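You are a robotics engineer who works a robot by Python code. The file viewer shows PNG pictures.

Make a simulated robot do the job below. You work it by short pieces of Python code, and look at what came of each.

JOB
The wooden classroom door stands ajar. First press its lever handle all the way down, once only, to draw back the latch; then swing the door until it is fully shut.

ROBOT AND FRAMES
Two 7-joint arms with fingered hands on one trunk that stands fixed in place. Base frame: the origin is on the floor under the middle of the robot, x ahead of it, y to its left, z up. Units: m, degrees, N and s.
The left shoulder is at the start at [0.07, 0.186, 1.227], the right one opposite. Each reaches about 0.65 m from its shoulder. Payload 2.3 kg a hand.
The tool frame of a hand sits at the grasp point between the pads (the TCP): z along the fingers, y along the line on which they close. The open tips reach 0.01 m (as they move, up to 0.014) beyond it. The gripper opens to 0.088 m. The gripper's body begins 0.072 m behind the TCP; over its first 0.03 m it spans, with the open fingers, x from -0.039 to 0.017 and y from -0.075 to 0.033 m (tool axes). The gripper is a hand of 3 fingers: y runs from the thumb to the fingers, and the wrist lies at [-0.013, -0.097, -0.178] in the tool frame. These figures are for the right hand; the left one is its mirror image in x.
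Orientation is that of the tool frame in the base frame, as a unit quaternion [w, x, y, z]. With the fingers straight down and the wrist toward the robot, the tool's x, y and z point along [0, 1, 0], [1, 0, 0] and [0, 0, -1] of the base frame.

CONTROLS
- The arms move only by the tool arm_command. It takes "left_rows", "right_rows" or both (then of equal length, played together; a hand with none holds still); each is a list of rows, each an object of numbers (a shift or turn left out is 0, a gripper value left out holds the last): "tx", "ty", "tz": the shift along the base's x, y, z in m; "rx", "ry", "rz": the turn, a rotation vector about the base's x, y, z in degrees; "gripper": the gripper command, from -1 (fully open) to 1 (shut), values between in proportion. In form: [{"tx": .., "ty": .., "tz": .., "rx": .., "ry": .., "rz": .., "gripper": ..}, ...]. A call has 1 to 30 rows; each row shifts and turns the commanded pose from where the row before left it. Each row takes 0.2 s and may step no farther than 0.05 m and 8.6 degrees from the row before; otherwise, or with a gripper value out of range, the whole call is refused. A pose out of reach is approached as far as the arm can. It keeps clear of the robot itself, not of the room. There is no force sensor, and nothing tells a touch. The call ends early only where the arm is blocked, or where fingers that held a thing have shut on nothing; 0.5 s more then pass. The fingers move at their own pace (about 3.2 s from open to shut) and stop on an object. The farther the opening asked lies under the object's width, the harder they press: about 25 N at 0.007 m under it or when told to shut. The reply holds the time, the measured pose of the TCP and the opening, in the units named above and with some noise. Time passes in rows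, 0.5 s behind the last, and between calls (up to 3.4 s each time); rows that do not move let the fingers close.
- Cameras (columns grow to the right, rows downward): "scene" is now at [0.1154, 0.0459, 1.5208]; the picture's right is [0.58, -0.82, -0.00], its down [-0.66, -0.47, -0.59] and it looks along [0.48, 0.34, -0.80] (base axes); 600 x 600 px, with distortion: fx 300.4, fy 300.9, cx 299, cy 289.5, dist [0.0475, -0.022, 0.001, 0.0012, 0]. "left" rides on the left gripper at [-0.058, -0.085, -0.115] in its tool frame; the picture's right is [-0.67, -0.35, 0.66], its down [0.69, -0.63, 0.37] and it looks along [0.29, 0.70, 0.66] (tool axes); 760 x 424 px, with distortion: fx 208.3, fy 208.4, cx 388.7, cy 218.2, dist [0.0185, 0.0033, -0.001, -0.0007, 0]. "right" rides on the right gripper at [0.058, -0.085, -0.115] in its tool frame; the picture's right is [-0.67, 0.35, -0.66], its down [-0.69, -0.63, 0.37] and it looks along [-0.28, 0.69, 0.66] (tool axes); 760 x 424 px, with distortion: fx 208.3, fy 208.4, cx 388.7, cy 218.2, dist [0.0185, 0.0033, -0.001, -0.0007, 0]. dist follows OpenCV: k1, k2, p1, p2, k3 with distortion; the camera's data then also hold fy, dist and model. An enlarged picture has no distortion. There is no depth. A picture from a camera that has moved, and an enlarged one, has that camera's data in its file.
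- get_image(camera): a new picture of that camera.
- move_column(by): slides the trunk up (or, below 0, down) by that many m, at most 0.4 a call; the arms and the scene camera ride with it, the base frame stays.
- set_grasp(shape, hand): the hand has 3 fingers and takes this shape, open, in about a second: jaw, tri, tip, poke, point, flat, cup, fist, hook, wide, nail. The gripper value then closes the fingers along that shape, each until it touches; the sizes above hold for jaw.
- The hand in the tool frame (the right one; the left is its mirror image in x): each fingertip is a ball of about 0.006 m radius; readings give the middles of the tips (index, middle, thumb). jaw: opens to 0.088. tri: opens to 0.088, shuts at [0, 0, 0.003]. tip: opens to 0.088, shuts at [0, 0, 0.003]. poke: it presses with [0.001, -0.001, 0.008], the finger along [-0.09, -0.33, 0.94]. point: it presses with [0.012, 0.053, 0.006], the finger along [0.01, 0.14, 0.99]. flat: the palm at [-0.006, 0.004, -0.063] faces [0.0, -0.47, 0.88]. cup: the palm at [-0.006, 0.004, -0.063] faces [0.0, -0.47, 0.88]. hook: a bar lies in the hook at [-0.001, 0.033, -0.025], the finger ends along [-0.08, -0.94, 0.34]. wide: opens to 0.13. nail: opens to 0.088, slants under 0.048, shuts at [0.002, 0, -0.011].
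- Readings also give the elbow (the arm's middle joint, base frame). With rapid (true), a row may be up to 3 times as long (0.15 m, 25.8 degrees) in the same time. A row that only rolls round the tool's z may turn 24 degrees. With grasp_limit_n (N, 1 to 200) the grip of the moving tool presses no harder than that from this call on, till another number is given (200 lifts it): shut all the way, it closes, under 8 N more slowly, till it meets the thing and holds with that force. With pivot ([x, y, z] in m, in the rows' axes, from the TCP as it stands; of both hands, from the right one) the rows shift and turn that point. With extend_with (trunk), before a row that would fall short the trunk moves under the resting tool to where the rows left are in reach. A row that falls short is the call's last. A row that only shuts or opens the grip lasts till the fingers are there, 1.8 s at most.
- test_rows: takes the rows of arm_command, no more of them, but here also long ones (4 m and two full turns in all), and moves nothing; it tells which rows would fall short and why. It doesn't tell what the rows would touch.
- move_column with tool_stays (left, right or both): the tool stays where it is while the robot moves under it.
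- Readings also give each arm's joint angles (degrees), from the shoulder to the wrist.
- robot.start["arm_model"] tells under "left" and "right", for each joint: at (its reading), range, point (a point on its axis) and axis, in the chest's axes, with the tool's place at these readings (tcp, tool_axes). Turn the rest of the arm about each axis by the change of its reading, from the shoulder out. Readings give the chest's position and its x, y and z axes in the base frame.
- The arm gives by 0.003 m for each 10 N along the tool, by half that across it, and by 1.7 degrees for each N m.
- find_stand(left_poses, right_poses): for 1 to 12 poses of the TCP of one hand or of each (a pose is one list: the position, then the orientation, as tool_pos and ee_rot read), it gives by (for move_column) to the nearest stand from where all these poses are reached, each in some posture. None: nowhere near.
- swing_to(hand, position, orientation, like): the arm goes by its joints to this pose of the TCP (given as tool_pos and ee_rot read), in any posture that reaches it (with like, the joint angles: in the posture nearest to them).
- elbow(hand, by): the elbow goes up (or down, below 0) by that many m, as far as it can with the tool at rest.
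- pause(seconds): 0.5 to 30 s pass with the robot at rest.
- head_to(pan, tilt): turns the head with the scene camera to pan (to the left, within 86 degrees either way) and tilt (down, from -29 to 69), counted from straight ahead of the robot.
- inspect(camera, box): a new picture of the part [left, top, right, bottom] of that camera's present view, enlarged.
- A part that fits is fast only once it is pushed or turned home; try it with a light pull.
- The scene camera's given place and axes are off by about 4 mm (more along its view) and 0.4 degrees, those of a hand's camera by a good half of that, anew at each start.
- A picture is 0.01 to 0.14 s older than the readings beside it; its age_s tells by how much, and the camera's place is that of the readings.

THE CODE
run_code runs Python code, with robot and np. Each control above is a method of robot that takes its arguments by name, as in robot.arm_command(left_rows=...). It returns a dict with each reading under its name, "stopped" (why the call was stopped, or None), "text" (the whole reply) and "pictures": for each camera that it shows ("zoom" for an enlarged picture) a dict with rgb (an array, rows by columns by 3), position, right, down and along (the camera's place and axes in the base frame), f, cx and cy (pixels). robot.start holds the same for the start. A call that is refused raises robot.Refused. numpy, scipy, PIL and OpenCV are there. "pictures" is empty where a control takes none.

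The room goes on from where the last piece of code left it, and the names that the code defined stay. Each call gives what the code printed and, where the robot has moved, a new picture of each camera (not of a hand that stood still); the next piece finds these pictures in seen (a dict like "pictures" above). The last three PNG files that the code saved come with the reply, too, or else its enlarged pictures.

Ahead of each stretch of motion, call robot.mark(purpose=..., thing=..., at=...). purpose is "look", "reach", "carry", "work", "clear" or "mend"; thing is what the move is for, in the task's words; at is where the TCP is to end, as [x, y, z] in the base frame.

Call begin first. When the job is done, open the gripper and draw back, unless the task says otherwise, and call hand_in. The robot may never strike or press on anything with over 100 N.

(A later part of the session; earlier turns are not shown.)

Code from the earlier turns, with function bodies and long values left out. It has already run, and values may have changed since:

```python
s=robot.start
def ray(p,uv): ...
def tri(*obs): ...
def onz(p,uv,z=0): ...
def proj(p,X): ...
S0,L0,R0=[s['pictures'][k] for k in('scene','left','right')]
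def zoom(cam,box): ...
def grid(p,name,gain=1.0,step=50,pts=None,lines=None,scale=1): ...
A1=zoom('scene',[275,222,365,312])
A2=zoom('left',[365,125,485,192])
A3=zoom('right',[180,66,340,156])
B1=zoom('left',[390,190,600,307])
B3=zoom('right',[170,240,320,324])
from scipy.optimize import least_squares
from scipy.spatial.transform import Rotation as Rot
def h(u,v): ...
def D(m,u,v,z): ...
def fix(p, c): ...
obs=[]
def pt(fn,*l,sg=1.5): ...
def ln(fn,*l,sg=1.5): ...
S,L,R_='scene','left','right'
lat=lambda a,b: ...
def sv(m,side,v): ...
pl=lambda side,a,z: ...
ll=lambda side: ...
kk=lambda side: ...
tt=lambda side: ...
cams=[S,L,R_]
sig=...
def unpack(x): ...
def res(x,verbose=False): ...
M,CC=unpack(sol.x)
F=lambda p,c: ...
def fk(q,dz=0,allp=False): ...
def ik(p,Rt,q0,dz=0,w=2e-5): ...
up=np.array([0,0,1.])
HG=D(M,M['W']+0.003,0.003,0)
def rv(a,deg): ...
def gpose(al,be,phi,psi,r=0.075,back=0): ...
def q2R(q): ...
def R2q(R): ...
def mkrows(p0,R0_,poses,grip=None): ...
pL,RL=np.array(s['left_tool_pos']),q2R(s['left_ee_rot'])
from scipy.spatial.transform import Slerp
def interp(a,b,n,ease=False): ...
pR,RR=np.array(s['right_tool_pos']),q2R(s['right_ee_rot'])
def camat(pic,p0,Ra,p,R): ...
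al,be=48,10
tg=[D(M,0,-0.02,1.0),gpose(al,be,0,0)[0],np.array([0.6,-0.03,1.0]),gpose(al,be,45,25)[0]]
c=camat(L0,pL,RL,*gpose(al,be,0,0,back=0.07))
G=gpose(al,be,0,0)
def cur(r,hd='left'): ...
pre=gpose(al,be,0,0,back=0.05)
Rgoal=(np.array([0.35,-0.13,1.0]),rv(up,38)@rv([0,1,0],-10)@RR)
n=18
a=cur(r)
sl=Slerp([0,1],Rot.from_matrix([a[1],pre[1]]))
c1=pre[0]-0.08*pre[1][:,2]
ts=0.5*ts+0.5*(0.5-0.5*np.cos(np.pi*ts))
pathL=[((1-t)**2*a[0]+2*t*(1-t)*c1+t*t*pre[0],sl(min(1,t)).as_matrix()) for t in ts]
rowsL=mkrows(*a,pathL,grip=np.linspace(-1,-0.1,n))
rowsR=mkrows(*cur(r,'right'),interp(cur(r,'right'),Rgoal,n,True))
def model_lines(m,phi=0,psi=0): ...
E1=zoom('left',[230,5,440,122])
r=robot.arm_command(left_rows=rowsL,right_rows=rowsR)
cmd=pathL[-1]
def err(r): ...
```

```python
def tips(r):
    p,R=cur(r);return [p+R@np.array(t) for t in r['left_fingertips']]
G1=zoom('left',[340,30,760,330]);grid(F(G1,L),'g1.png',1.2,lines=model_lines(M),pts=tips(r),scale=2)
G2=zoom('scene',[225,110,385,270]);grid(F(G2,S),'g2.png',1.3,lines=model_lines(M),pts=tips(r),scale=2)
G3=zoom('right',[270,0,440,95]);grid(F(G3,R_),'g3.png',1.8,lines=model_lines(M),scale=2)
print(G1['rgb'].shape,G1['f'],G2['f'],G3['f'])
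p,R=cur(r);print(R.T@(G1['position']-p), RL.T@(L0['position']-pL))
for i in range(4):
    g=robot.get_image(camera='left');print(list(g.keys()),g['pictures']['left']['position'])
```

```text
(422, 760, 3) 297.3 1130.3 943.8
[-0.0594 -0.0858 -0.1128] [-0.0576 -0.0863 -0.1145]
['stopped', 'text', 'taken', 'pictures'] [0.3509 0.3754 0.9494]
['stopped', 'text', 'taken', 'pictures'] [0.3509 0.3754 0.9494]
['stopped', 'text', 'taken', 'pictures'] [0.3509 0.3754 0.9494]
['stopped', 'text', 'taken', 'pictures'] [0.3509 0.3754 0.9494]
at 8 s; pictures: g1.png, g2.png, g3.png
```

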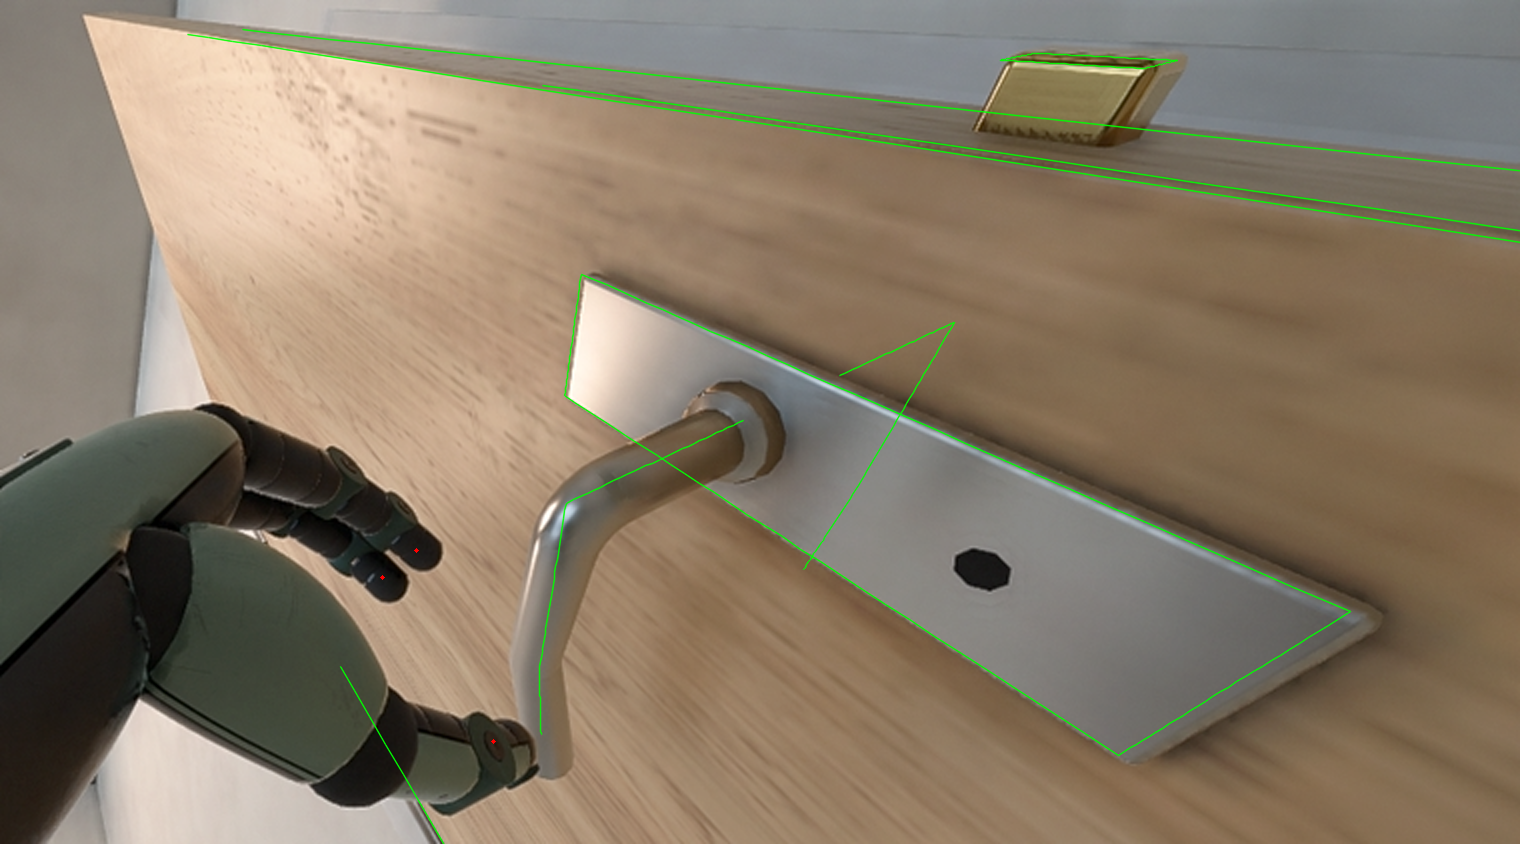

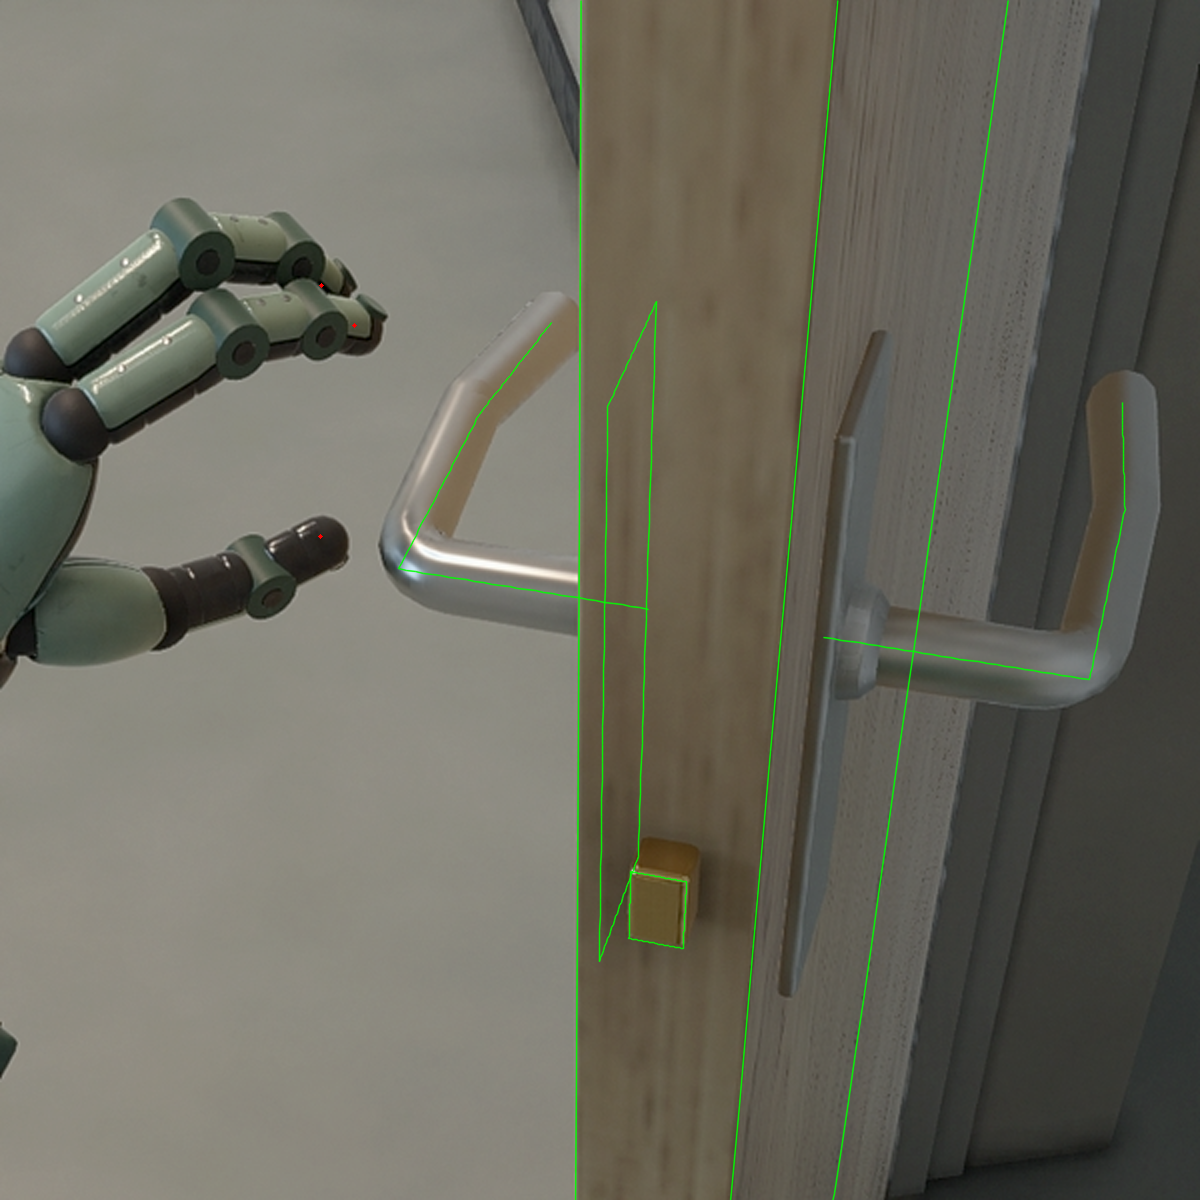

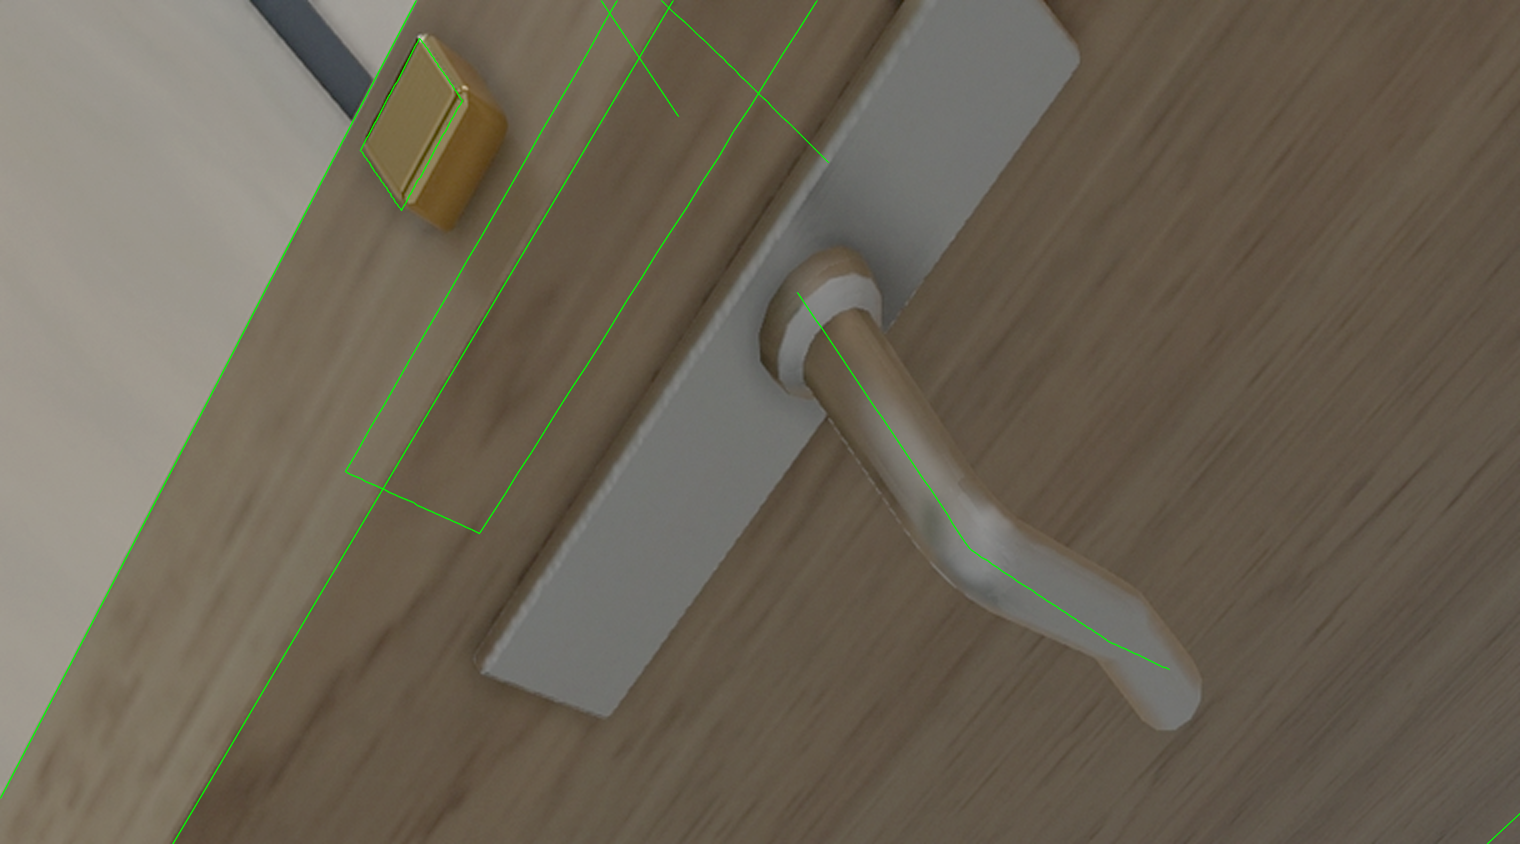

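```python
P1=dict(M);P1['dt']=-0.004;P1['dk']=0.0;names=list(P1)
obs=[o for o in obs if o[5]!=4]
kk=lambda side:(lambda m:D(m,m['us']+m['uk'],sv(m,side,m['hh']),m['zs']+m['dk']))
tt=lambda side:(lambda m:D(m,m['us']+m['ut'],sv(m,side,m['vt']),m['zs']+m['dt']))
pt(kk(1),(S,A1,(217,305)),(L,A2,(255,603)),(L,G1,(537,662)),(S,G2,(472,406)),sg=4);pt(kk(-1),(S,A1,(1102,485)),(R_,A3,(1207,440)),(S,G2,(1126,500)),(R_,G3,(1120,627)),sg=4)
pt(tt(1),(S,A1,(327,140)),(L,A2,(147,543)),(L,G1,(548,765)),(S,G2,(557,318)),sg=4);pt(tt(-1),(S,A1,(1108,285)),(R_,A3,(1243,298)),(S,G2,(1123,402)),(R_,G3,(1171,698)),sg=4)
ln(lambda m:(D(m,m['us'],0,m['zs']),D(m,m['us'],1,m['zs'])),(L,E1,(710,495)),(L,E1,(610,670)),(L,G1,(700,447)),(L,G1,(625,481)),(S,G2,(575,595)),(S,G2,(470,577)),(S,G2,(900,647)),(S,G2,(1040,669)),(R_,G3,(850,365)),(R_,G3,(930,490)),sg=2)
ln(ll(1),(L,G1,(551,600)),(S,G2,(435,480)),sg=2);ln(ll(-1),(S,G2,(1108,590)),(R_,G3,(1050,592)),sg=2)
pt(pl(1,-1,'pz1'),(L,G1,(583,276)),(L,E1,(437,78)),sg=2.5);pt(pl(1,1,'pz1'),(L,G1,(567,399)),(L,E1,(383,172)),sg=2.5);pt(pl(1,-1,'pz0'),(L,G1,(1368,618)),(L,E1,(1128,797)),sg=2.5);pt(pl(1,1,'pz0'),(L,G1,(1124,762)),(L,E1,(1026,797)),sg=2.5)
pt(pl(-1,-1,'pz0'),(R_,G3,(483,673)),(S,G2,(791,997)),sg=2.5);pt(pl(-1,1,'pz0'),(R_,G3,(608,719)),sg=2.5);pt(pl(-1,1,'pz1'),(R_,G3,(1083,58)),(S,G2,(889,332)),sg=2.5)
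pt(lat(1,1),(S,G2,(631,870)),(R_,G3,(420,36)),(L,E1,(1037,320)));pt(lat(-1,1),(S,G2,(688,879)),(R_,G3,(466,90)),(L,E1,(1078,249)))
ln(lambda m:(D(m,0,0,0),D(m,0,0,1)),(L,G1,(83,16)),(L,G1,(1519,241)),(R_,G3,(417,0)),(R_,G3,(0,796)),(S,G2,(580,10)),(S,G2,(576,1190)),sg=2)
ln(lambda m:(D(m,m['W'],0,0),D(m,m['W'],0,1)),(L,E1,(0,501)),(L,E1,(484,844)),(L,G1,(441,842)),(L,G1,(209,402)),sg=2)
T_=tips(r)
pt(lambda m:T_[0],(L,G1,(419,549)),sg=2);pt(lambda m:T_[1],(L,G1,(387,581)),sg=2);pt(lambda m:T_[2],(S,G2,(322,541)),sg=2)
# one small extra pose error per camera and stop
grp={id(E1):0,id(G1):1,id(G2):2,id(G3):3,id(A2):4,id(B1):4,id(A3):5,id(B3):5}
def res2(x,verbose=False):
    m,cc=unpack(x);ex=x[len(names)+18:].reshape(-1,6);out=[];cache={}
    for cam,p,uv,fn,kind,sg in obs:
        if id(p) not in cache: cache[id(p)]=fix(p,cc[cam]+(ex[grp[id(p)]] if id(p) in grp else 0))
        q=cache[id(p)]
        if kind=='p': e=(proj(q,fn(m))-uv)
        else:
            a,b=fn(m);o,d=ray(q,uv);n=np.cross(a-o,b-o);n/=np.linalg.norm(n);e=np.array([n@d*q['f']/(d@q['along'])])
        if verbose and np.abs(e).max()>2*sg: print(cam,np.array(uv)*2,e)
        out+=list(e/sg)
    for c in cams: out+=list(cc[c]/sig[c])
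    out+=list((ex/([.001]*3+[.0015]*3)).ravel());out.append((m['zb']-0.008)/0.004)
    return np.array(out)
x0=np.r_[[P1[n] for n in names],CC[S],CC[L],CC[R_],np.zeros(36)]
sol=least_squares(res2,x0,x_scale=0.01,loss='soft_l1',f_scale=2)
M,CC=unpack(sol.x);cov=np.linalg.inv(sol.jac.T@sol.jac);sd=np.sqrt(np.diag(cov))
print(sol.cost,len(sol.fun));res2(sol.x,True)
print({n:(round(float(M[n]),4),round(float(sd[i]),4)) for i,n in enumerate(names)})
for c in cams: print(c,CC[c][:3],np.degrees(CC[c][3:]))
HG=D(M,M['W']+0.002,0.003,0);print(np.degrees(M['th']),'hinge',HG, 'spindle',D(M,M['us'],M['hh'],M['zs']),'kink',kk(1)(M),'tip',tt(1)(M))
```

```text
32.37551359390398 259
left [208.5 401.5] [9.1975]
{'ex': (0.4228, 0.0008), 'ey': (0.2589, 0.0008), 'th': (0.3504, 0.0022), 'T': (0.0395, 0.0003), 'W': (0.7803, 0.0046), 'zb': (0.0082, 0.0036), 'lp': (0.0109, 0.0004), 'lw': (0.0059, 0.0001), 'lv': (-0.0004, 0.0002), 'zl': (1.0008, 0.0008), 'lh': (0.0093, 0.0002), 'us': (0.0612, 0.0005), 'zs': (1.0214, 0.0007), 'hh': (0.0583, 0.0004), 'uk': (0.0622, 0.0014), 'ut': (0.1175, 0.0018), 'vt': (0.0526, 0.0007), 'pw': (0.0204, 0.0003), 'pt': (0.0048, 0.0003), 'pz1': (1.0806, 0.0007), 'pz0': (0.9321, 0.0008), 'jx': (0.5896, 0.0018), 'jy': (-0.0239, 0.0016), 'jw': (0.049, 0.0016), 'wa': (0.7216, 0.0343), 'dt': (-0.0052, 0.0012), 'dk': (0.0032, 0.0011)}
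scene [-0.0011 -0.006  -0.0026] [ 0.3153 -0.031   0.2227]
left [ 0.0007 -0.0005  0.0032] [-0.1939  0.1112  0.1274]
right [-0.0003 -0.0012 -0.0004] [ 0.1654 -0.0891  0.0083]
20.074168167816488 hinge [1.1565 0.5302 0.    ] spindle [0.4603 0.3346 1.0214] kink [0.5187 0.356  1.0246] tip [0.5726 0.3696 1.0162]
at 8 s; pictures: none, as the robot has not moved
```

```python
U=np.array([np.cos(M['th']),np.sin(M['th']),0]);V=np.cross(up,U)
SP=D(M,M['us'],M['hh'],M['zs'])
Gp=D(M,M['us']+0.08,0.057,M['zs']+0.0005);GR=rv(V,4)@cmd[1]
def hold(phi,psi,back=0,extra=0):
    p=Gp-back*GR[:,2];Rl=rv(V,phi);Rd=rv(up,psi)
    return HG+Rd@(SP+Rl@(p-SP)-HG),Rd@Rl@GR
cmd=(np.array([0.4833,0.3738,1.028]),cmd[1])
keys=[hold(0,0)]+[hold(f,0) for f in(15,30,45)]+[hold(45,f) for f in(5,10,15,20,25.5)]+[hold(f,25.5) for f in(30,15,0)]+[hold(0,25.5,back=0.1)]
t=robot.test_rows(left_rows=mkrows(*cmd,keys));print(t['text'])
def go(path,grip=None,**kw):
    global cmd,r
    r=robot.arm_command(left_rows=mkrows(*cmd,path,grip),**kw)
    if r['stopped']: print(r['text'])
    cmd=path[-1];err(r)
    c=robot.get_image(camera='left')['pictures']['left'];R=cur(r)[1]
    print('t',r['time_s'],'by camera mm',np.round(1000*(c['position']-R@[-0.058,-0.085,-0.115]-cmd[0]),1),'joints',r['left_joint angles'],'chest',r['chest position'])
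if 'every row is in reach' in t['text']:
    robot.mark(purpose='reach',thing='lever handle of the door',at=[float(v) for v in Gp])
    go(interp(cmd,hold(0,0),5,True),grip=np.linspace(0,0.3,5))
    H1=zoom('left',[290,120,560,330]);grid(F(H1,L),'h1.png',1.4,pts=tips(r)+[Gp],scale=2)
    H2=zoom('scene',[245,120,335,210]);grid(F(H2,S),'h2.png',1.3,pts=tips(r)+[Gp],scale=2)
```

```text
every row is in reach
left fingertips at the last pose, as now bent (base frame): [[0.58, 0.097, 1.066], [0.578, 0.111, 1.068], [0.568, 0.106, 1.008]]
pos err mm [ 0.1 -0.2 -1. ] rot err deg [-0.17 -0.24  0.25] width 0.0314 tips [[-0.0055, 0.021, 0.0033], [0.0093, 0.0221, 0.0032], [0.0, -0.0213, 0.0024]] stopped None
t 9.3 by camera mm [ 0.5  0.2 -1.1] joints [116.8, 40.1, -15.8, 62.8, -56.9, 92.6, 36.8] chest [0.0037, 0.0008, 1.0276]
at 9 s; pictures: scene, left, h1.png, h2.png
```

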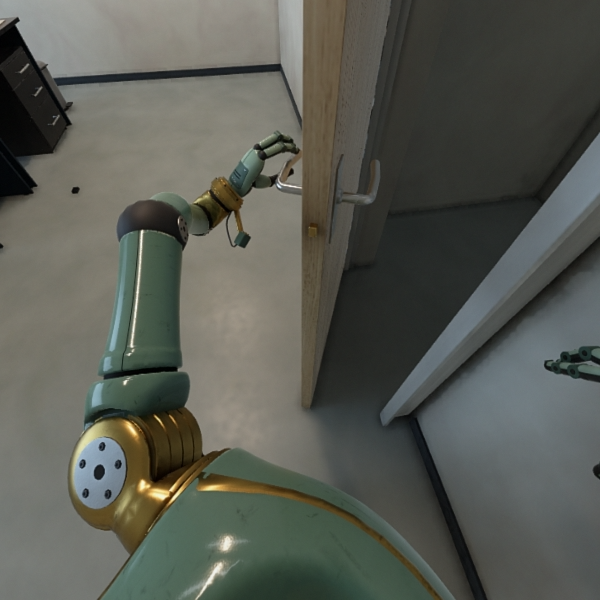

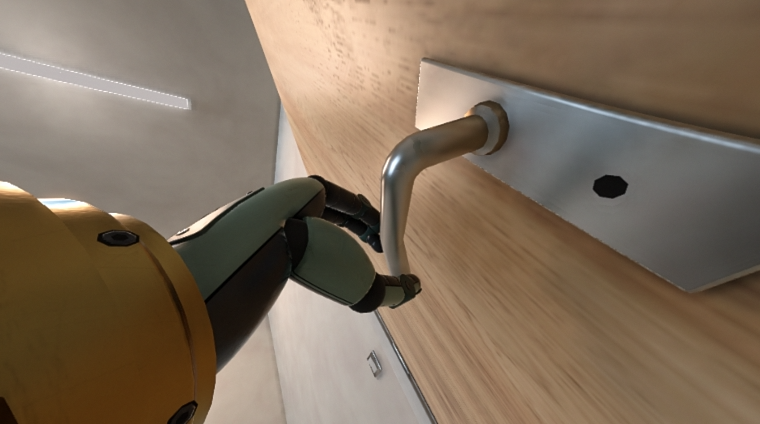

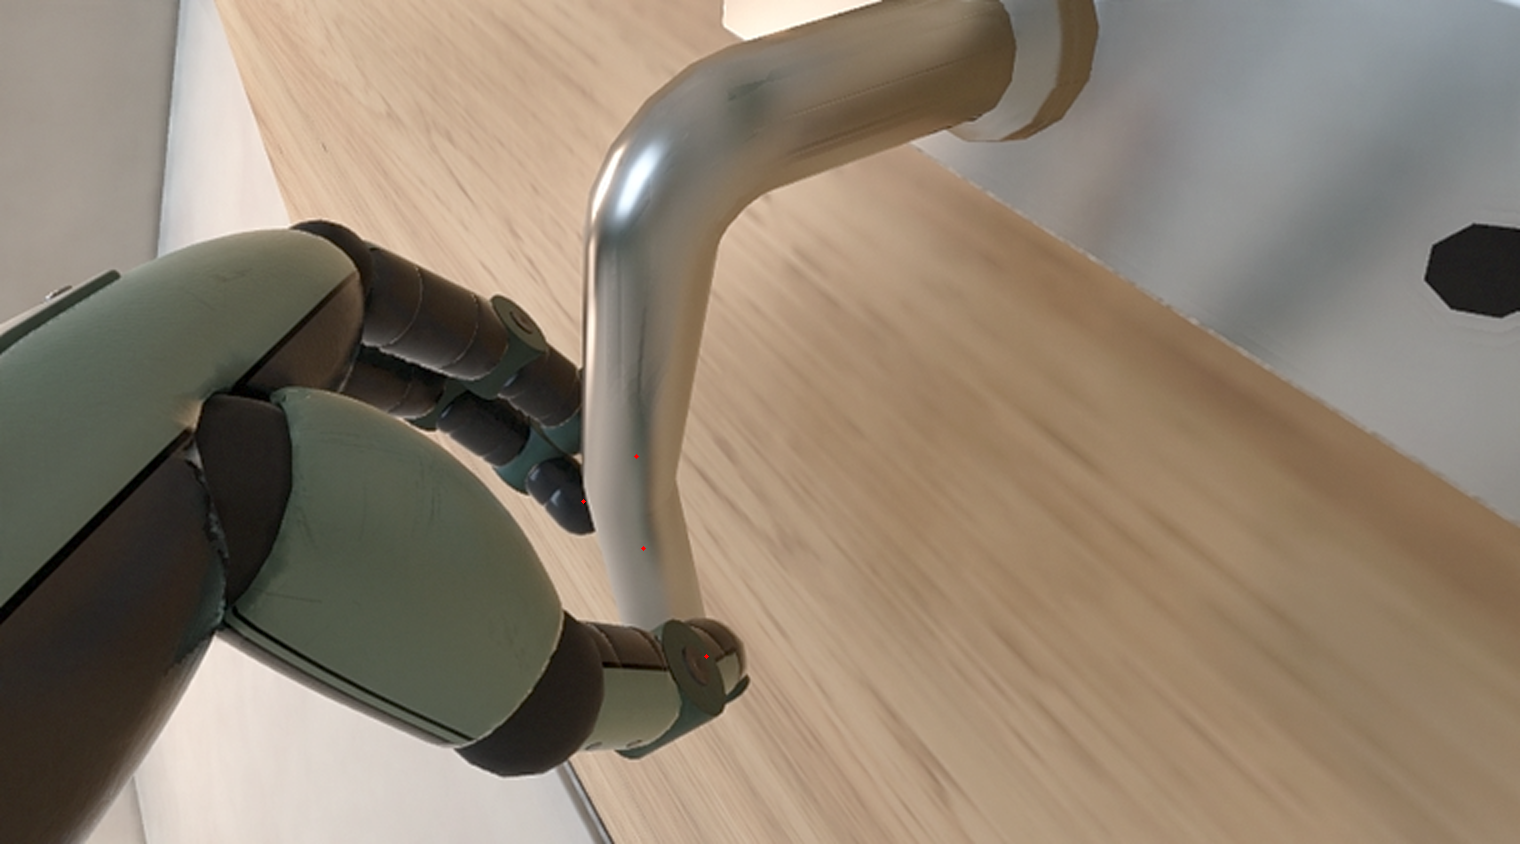

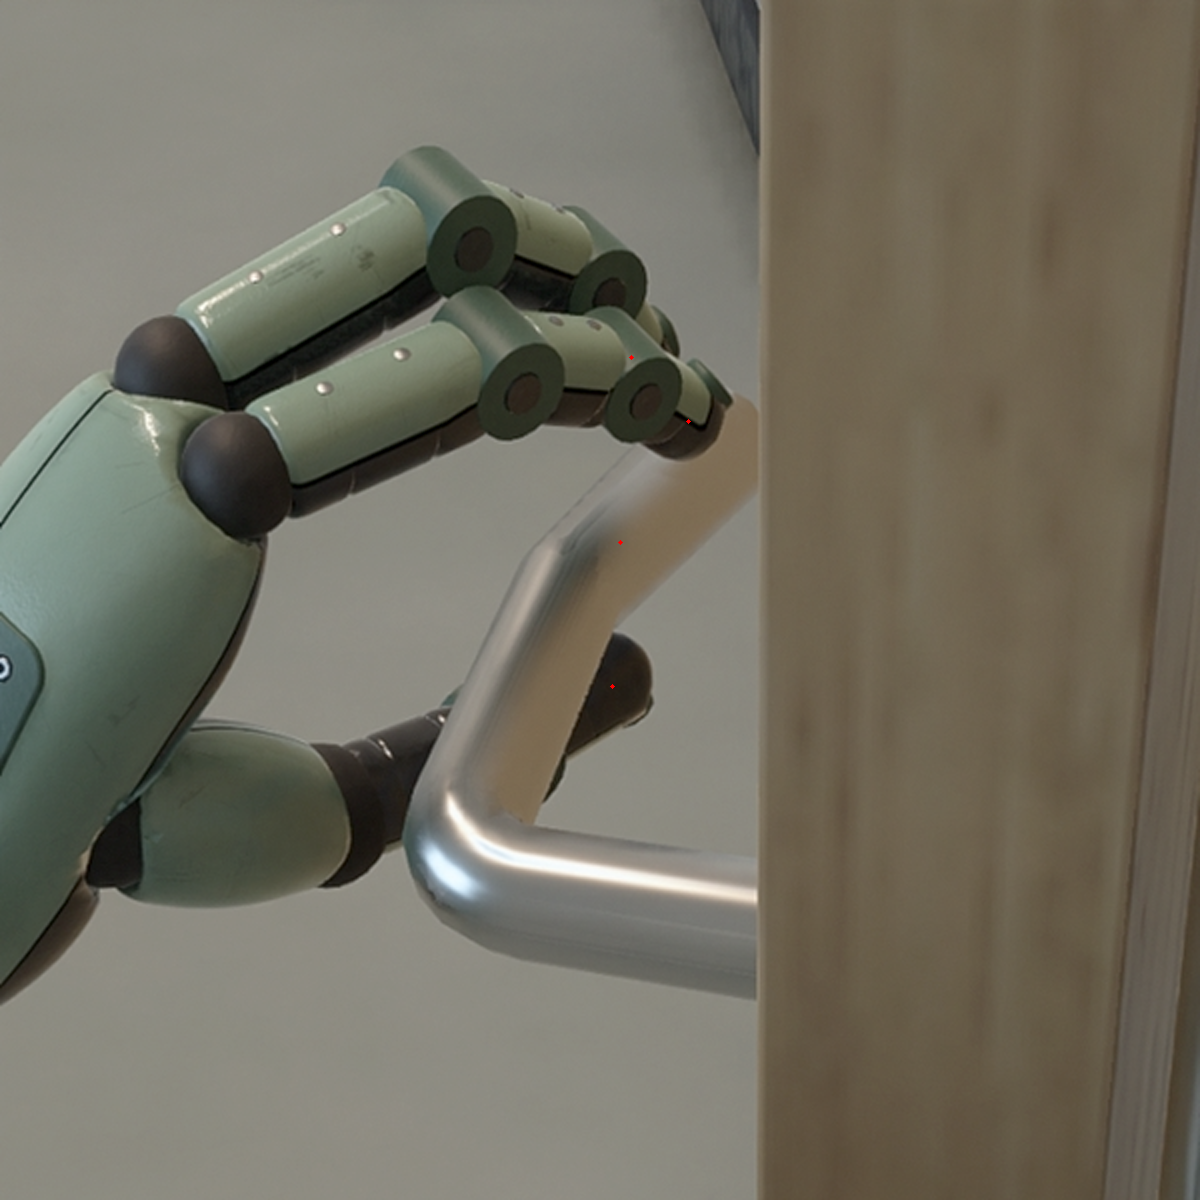

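```python
go([cmd],grip=1.0)
def look(phi=0,psi=0,sb=[245,120,395,270],rb=[270,0,470,112]):
    ls=model_lines(M,phi,psi)
    global K1,K2,K3
    K1=zoom('left',[290,120,560,330]);grid(F(K1,L),'k1.png',1.4,pts=tips(r),lines=ls[:1],scale=1.5)
    K2=zoom('scene',sb);grid(F(K2,S),'k2.png',1.4,pts=tips(r),lines=ls[:2]+ls[4:],scale=2)
    K3=zoom('right',rb);grid(F(K3,R_),'k3.png',1.8,lines=ls[1:2]+ls[4:],scale=2)
look()
```

```text
pos err mm [ 0.3  0.  -0.7] rot err deg [ 0.02 -0.09  0.07] width 0.0094 tips [[-0.0061, 0.0101, 0.0025], [0.0094, 0.0098, 0.0033], [-0.0009, -0.0106, 0.0026]] stopped None
t 11.0 by camera mm [ 1.  -0.5 -1.2] joints [116.8, 40.1, -15.7, 62.8, -56.9, 92.6, 36.7] chest [0.0037, 0.0009, 1.0277]
at 11 s; pictures: scene, left, k1.png, k2.png, k3.png
```

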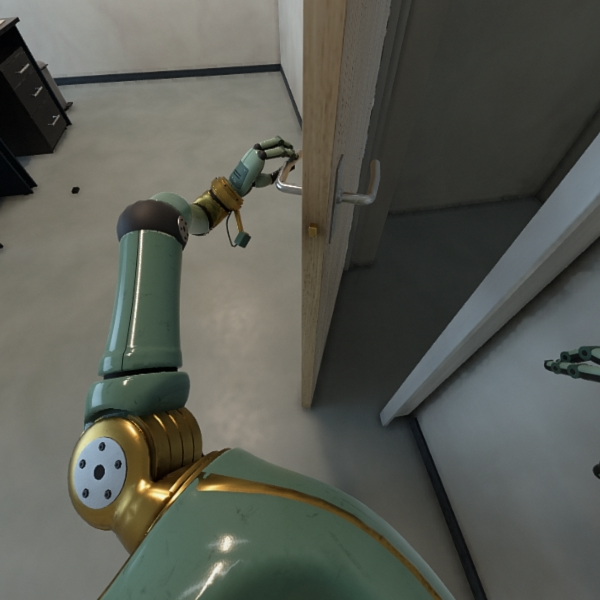

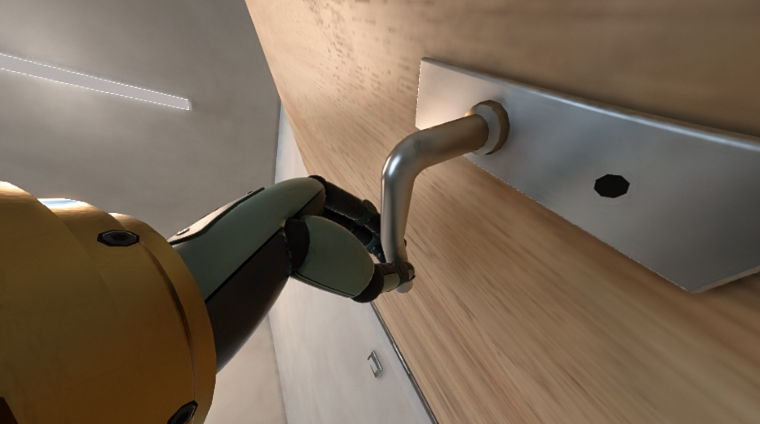

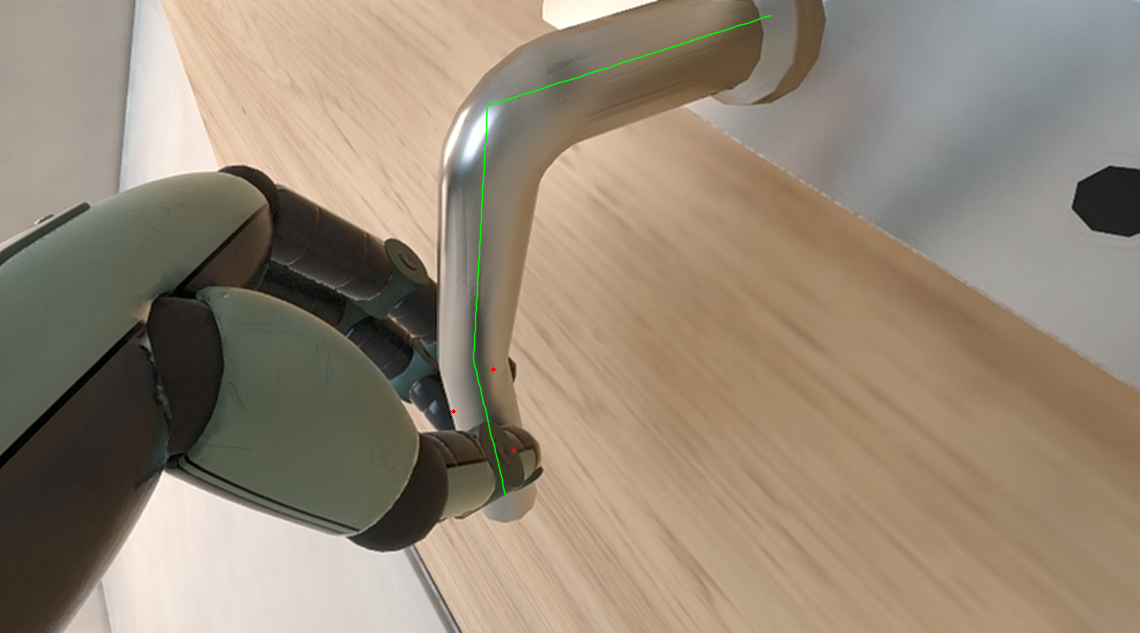

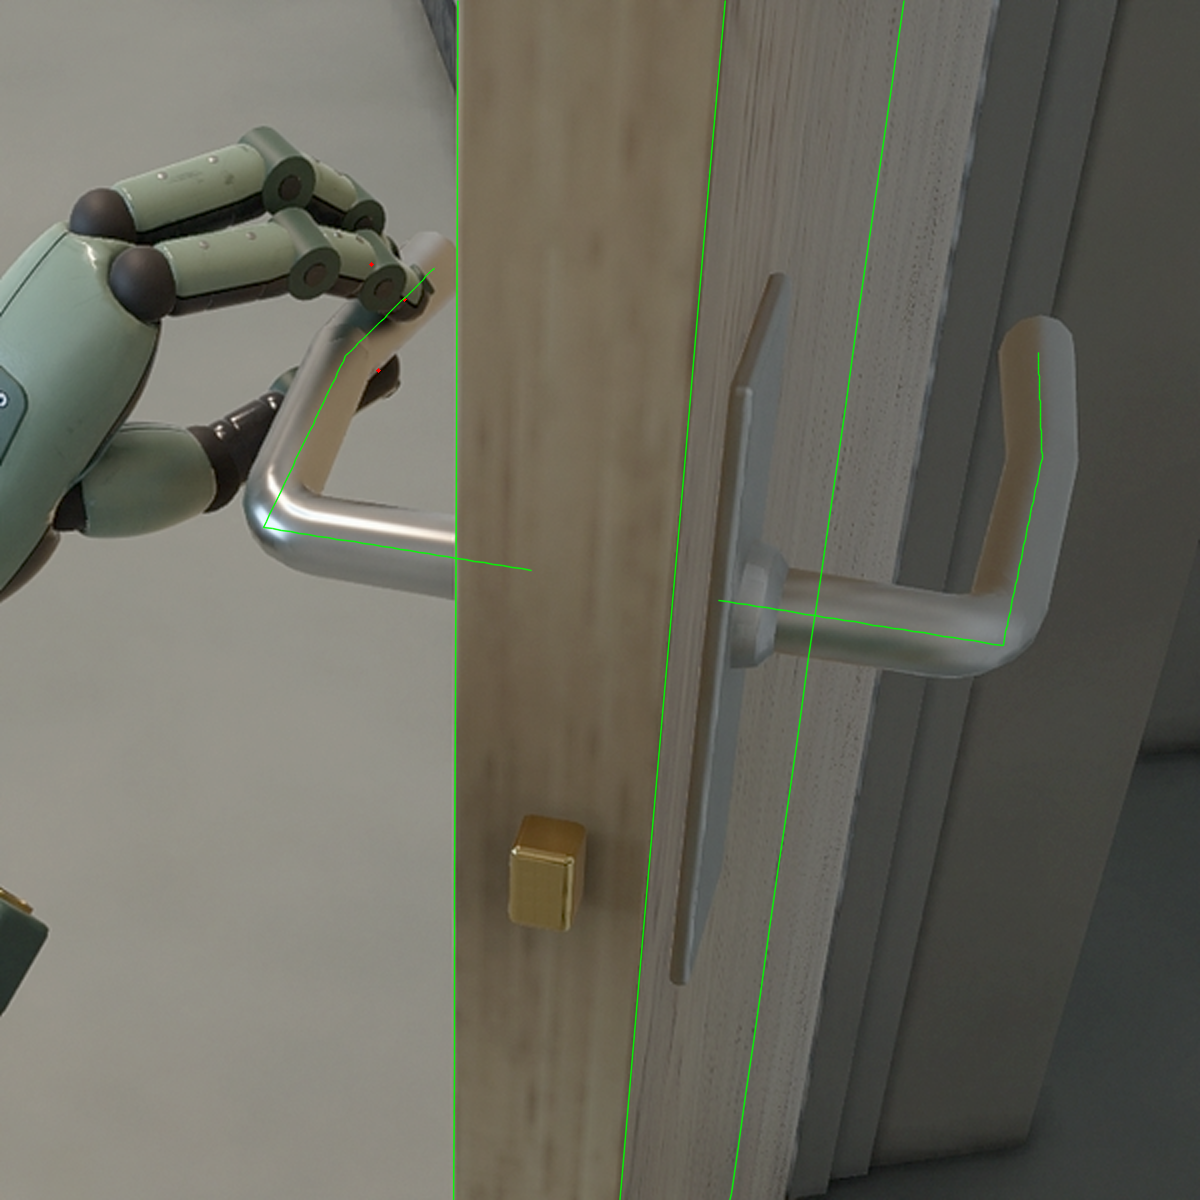

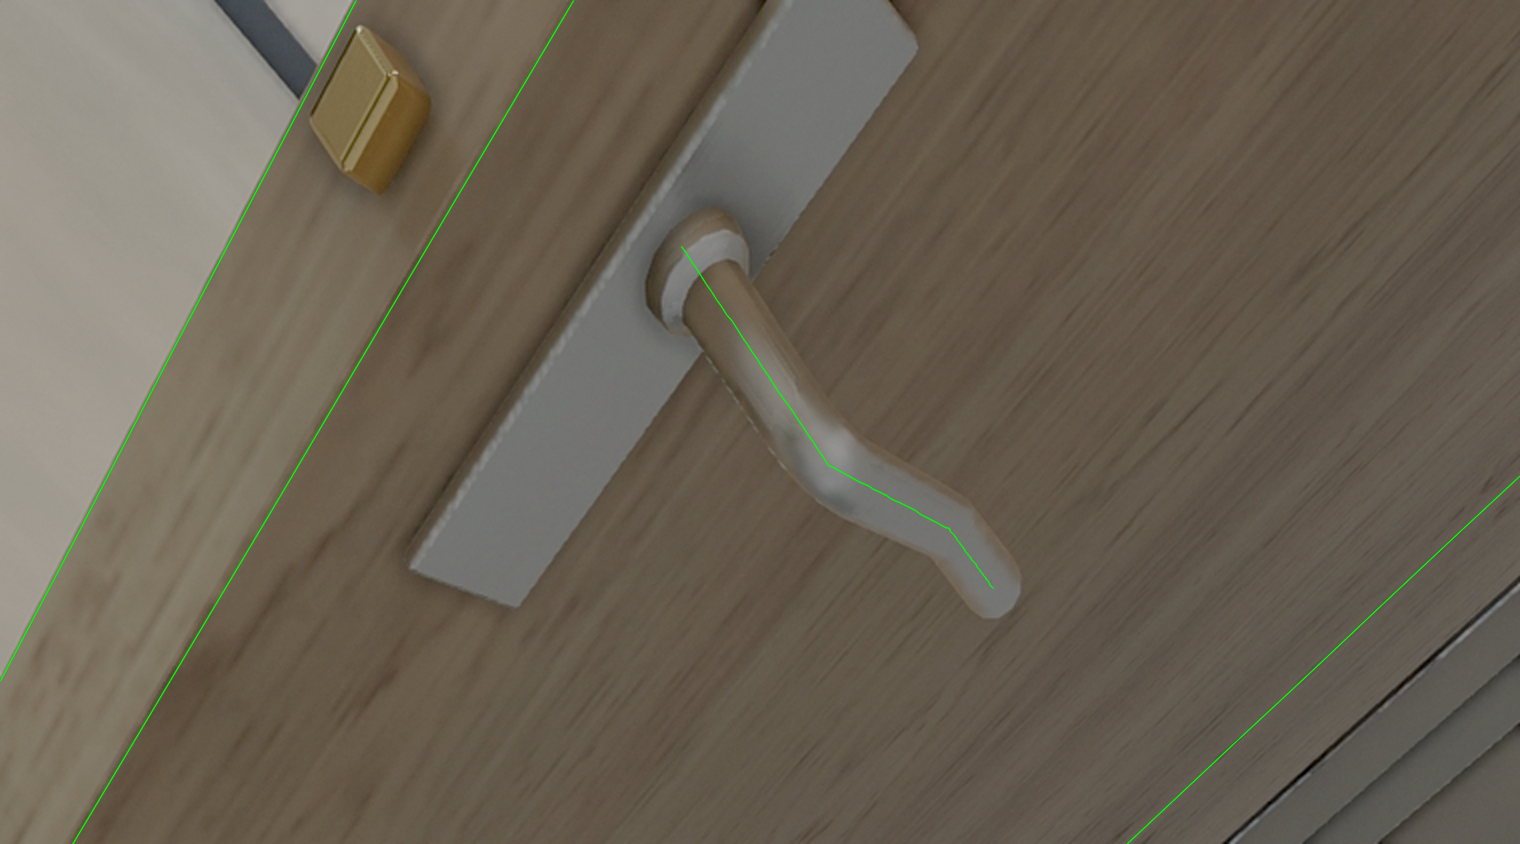

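```python
robot.mark(purpose='work',thing='lever handle: press it all the way down',at=[float(v) for v in hold(40,0)[0]])
go([hold(f,0) for f in(2,5,9,13,17,21,25,28)])
look(28,0)
```

```text
pos err mm [-0.1 -0.6  0. ] rot err deg [0.1  0.08 0.33] width 0.009 tips [[-0.0091, 0.0076, 0.0025], [0.0107, 0.01, 0.0032], [0.0003, -0.0098, 0.0002]] stopped None
t 13.1 by camera mm [ 1.5 -2.1 -1.8] joints [129.2, 34.8, -27.6, 77.7, -63.5, 77.8, 53.8] chest [0.005, -0.0, 1.0269]
at 13 s; pictures: scene, left, k1.png, k2.png, k3.png
```

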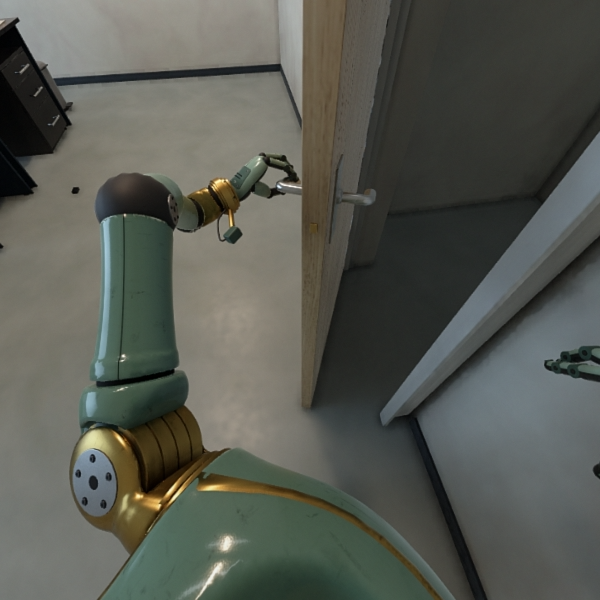

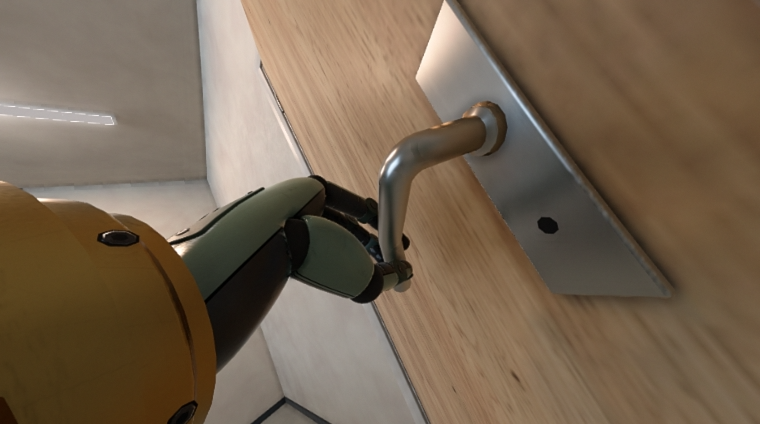

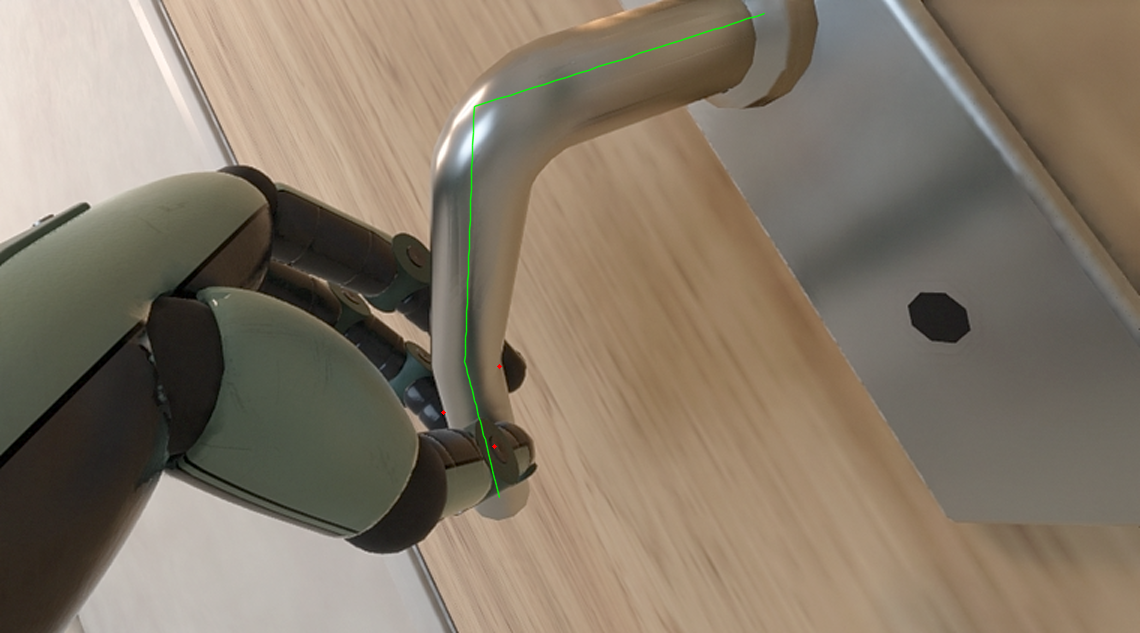

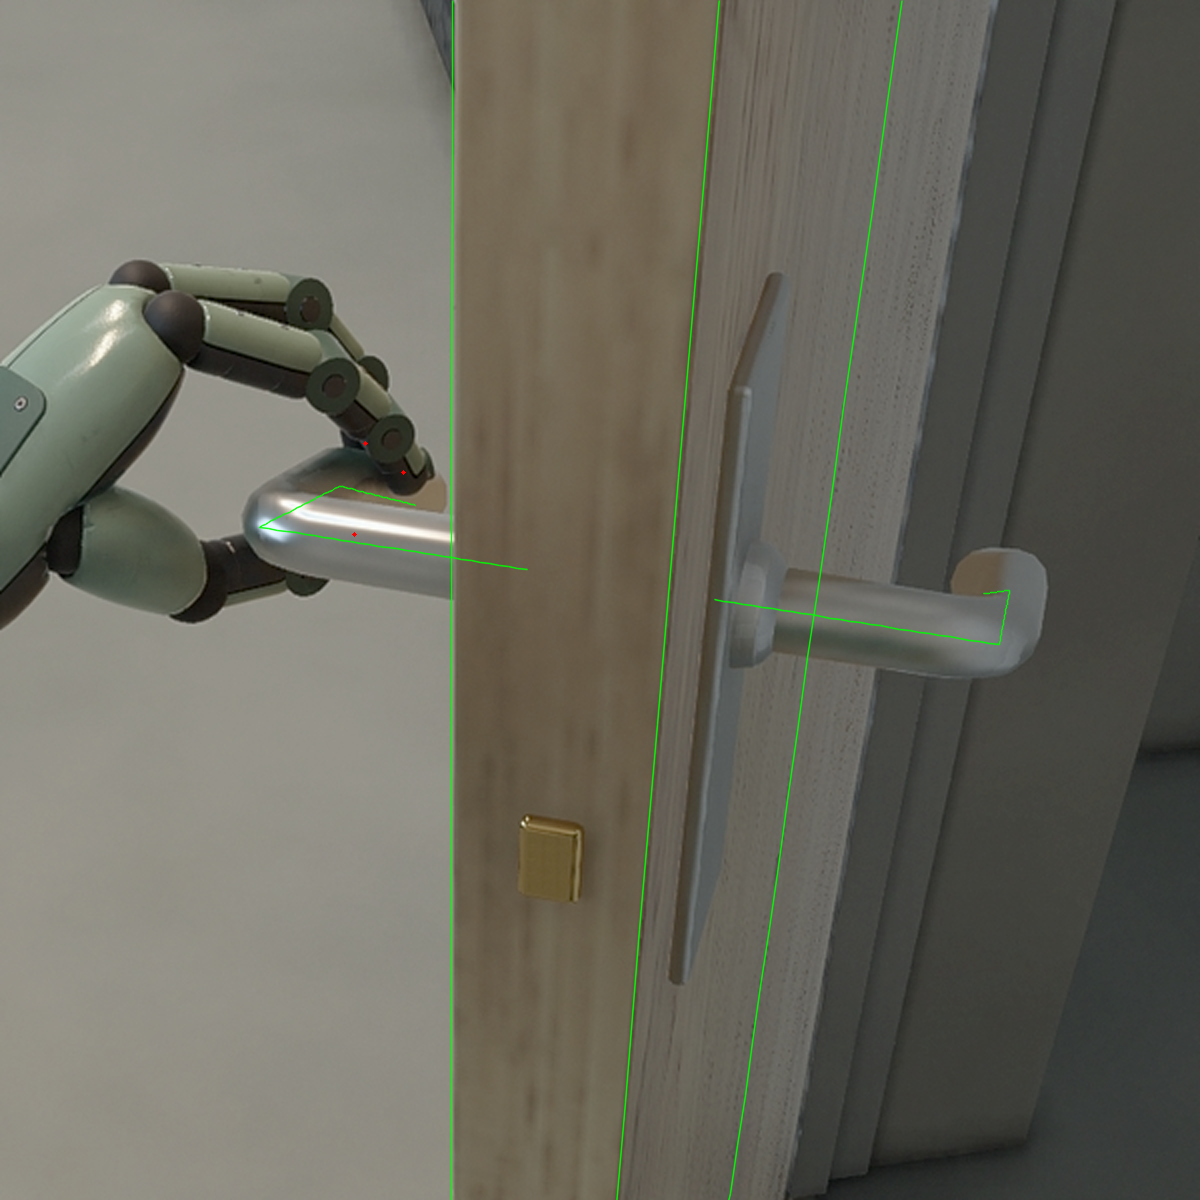

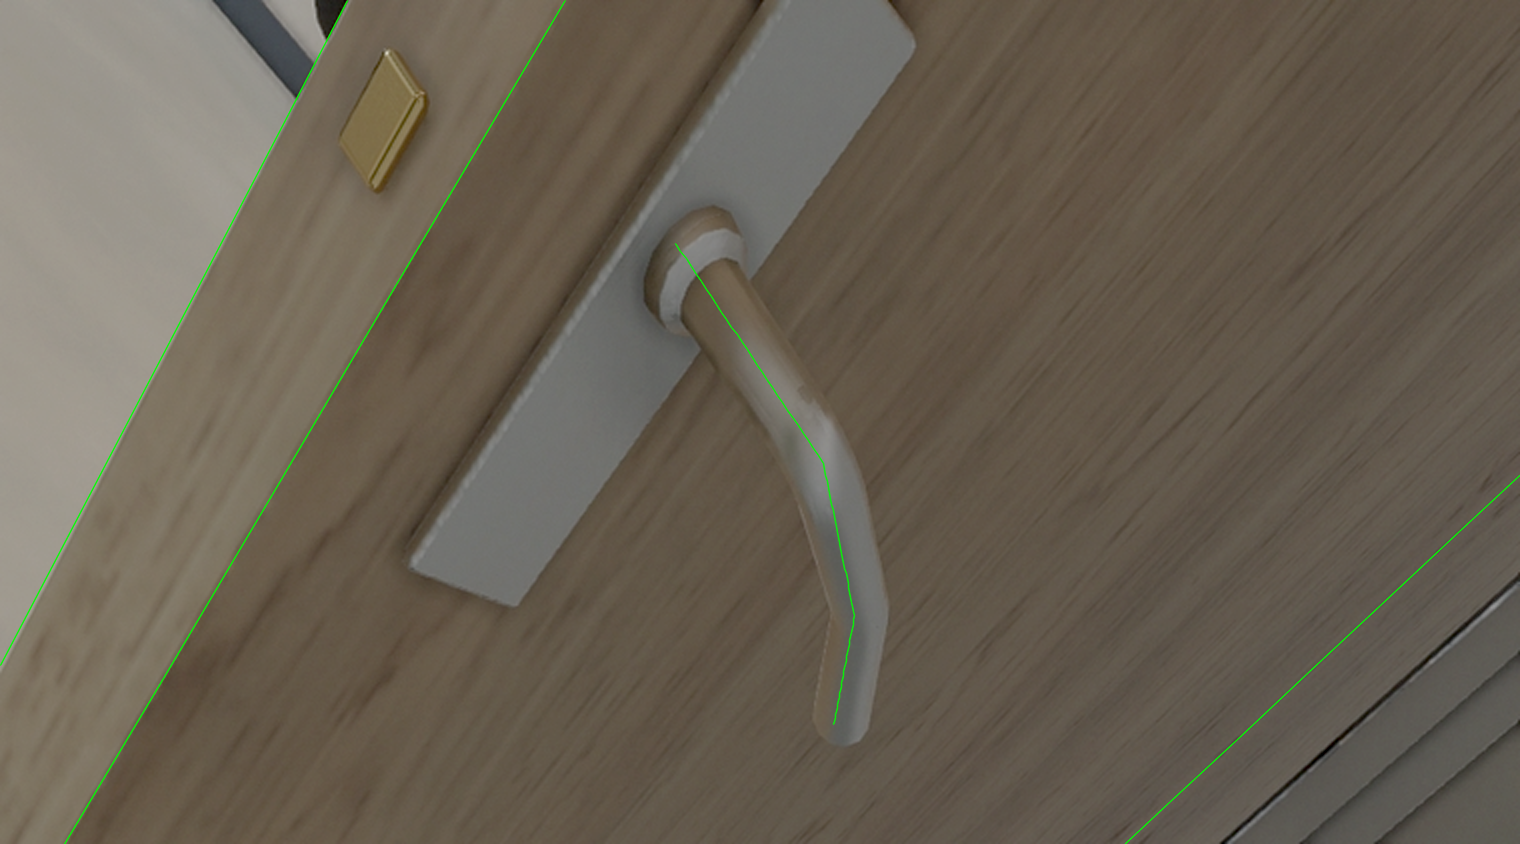

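```python
K3a=K3
go([hold(f,0) for f in(30.5,33,35,37)])
look(37,0)
```

```text
pos err mm [ 0.2  0.2 -0.3] rot err deg [ 0.16 -0.28 -0.06] width 0.009 tips [[-0.0069, 0.0093, 0.003], [0.009, 0.0103, 0.0028], [0.0003, -0.0098, 0.0002]] stopped None
t 14.4 by camera mm [ 0.6 -0.4 -0.3] joints [131.2, 32.8, -30.8, 79.1, -67.2, 74.0, 62.2] chest [0.0046, 0.0003, 1.027]
at 14 s; pictures: scene, left, k1.png, k2.png, k3.png
```

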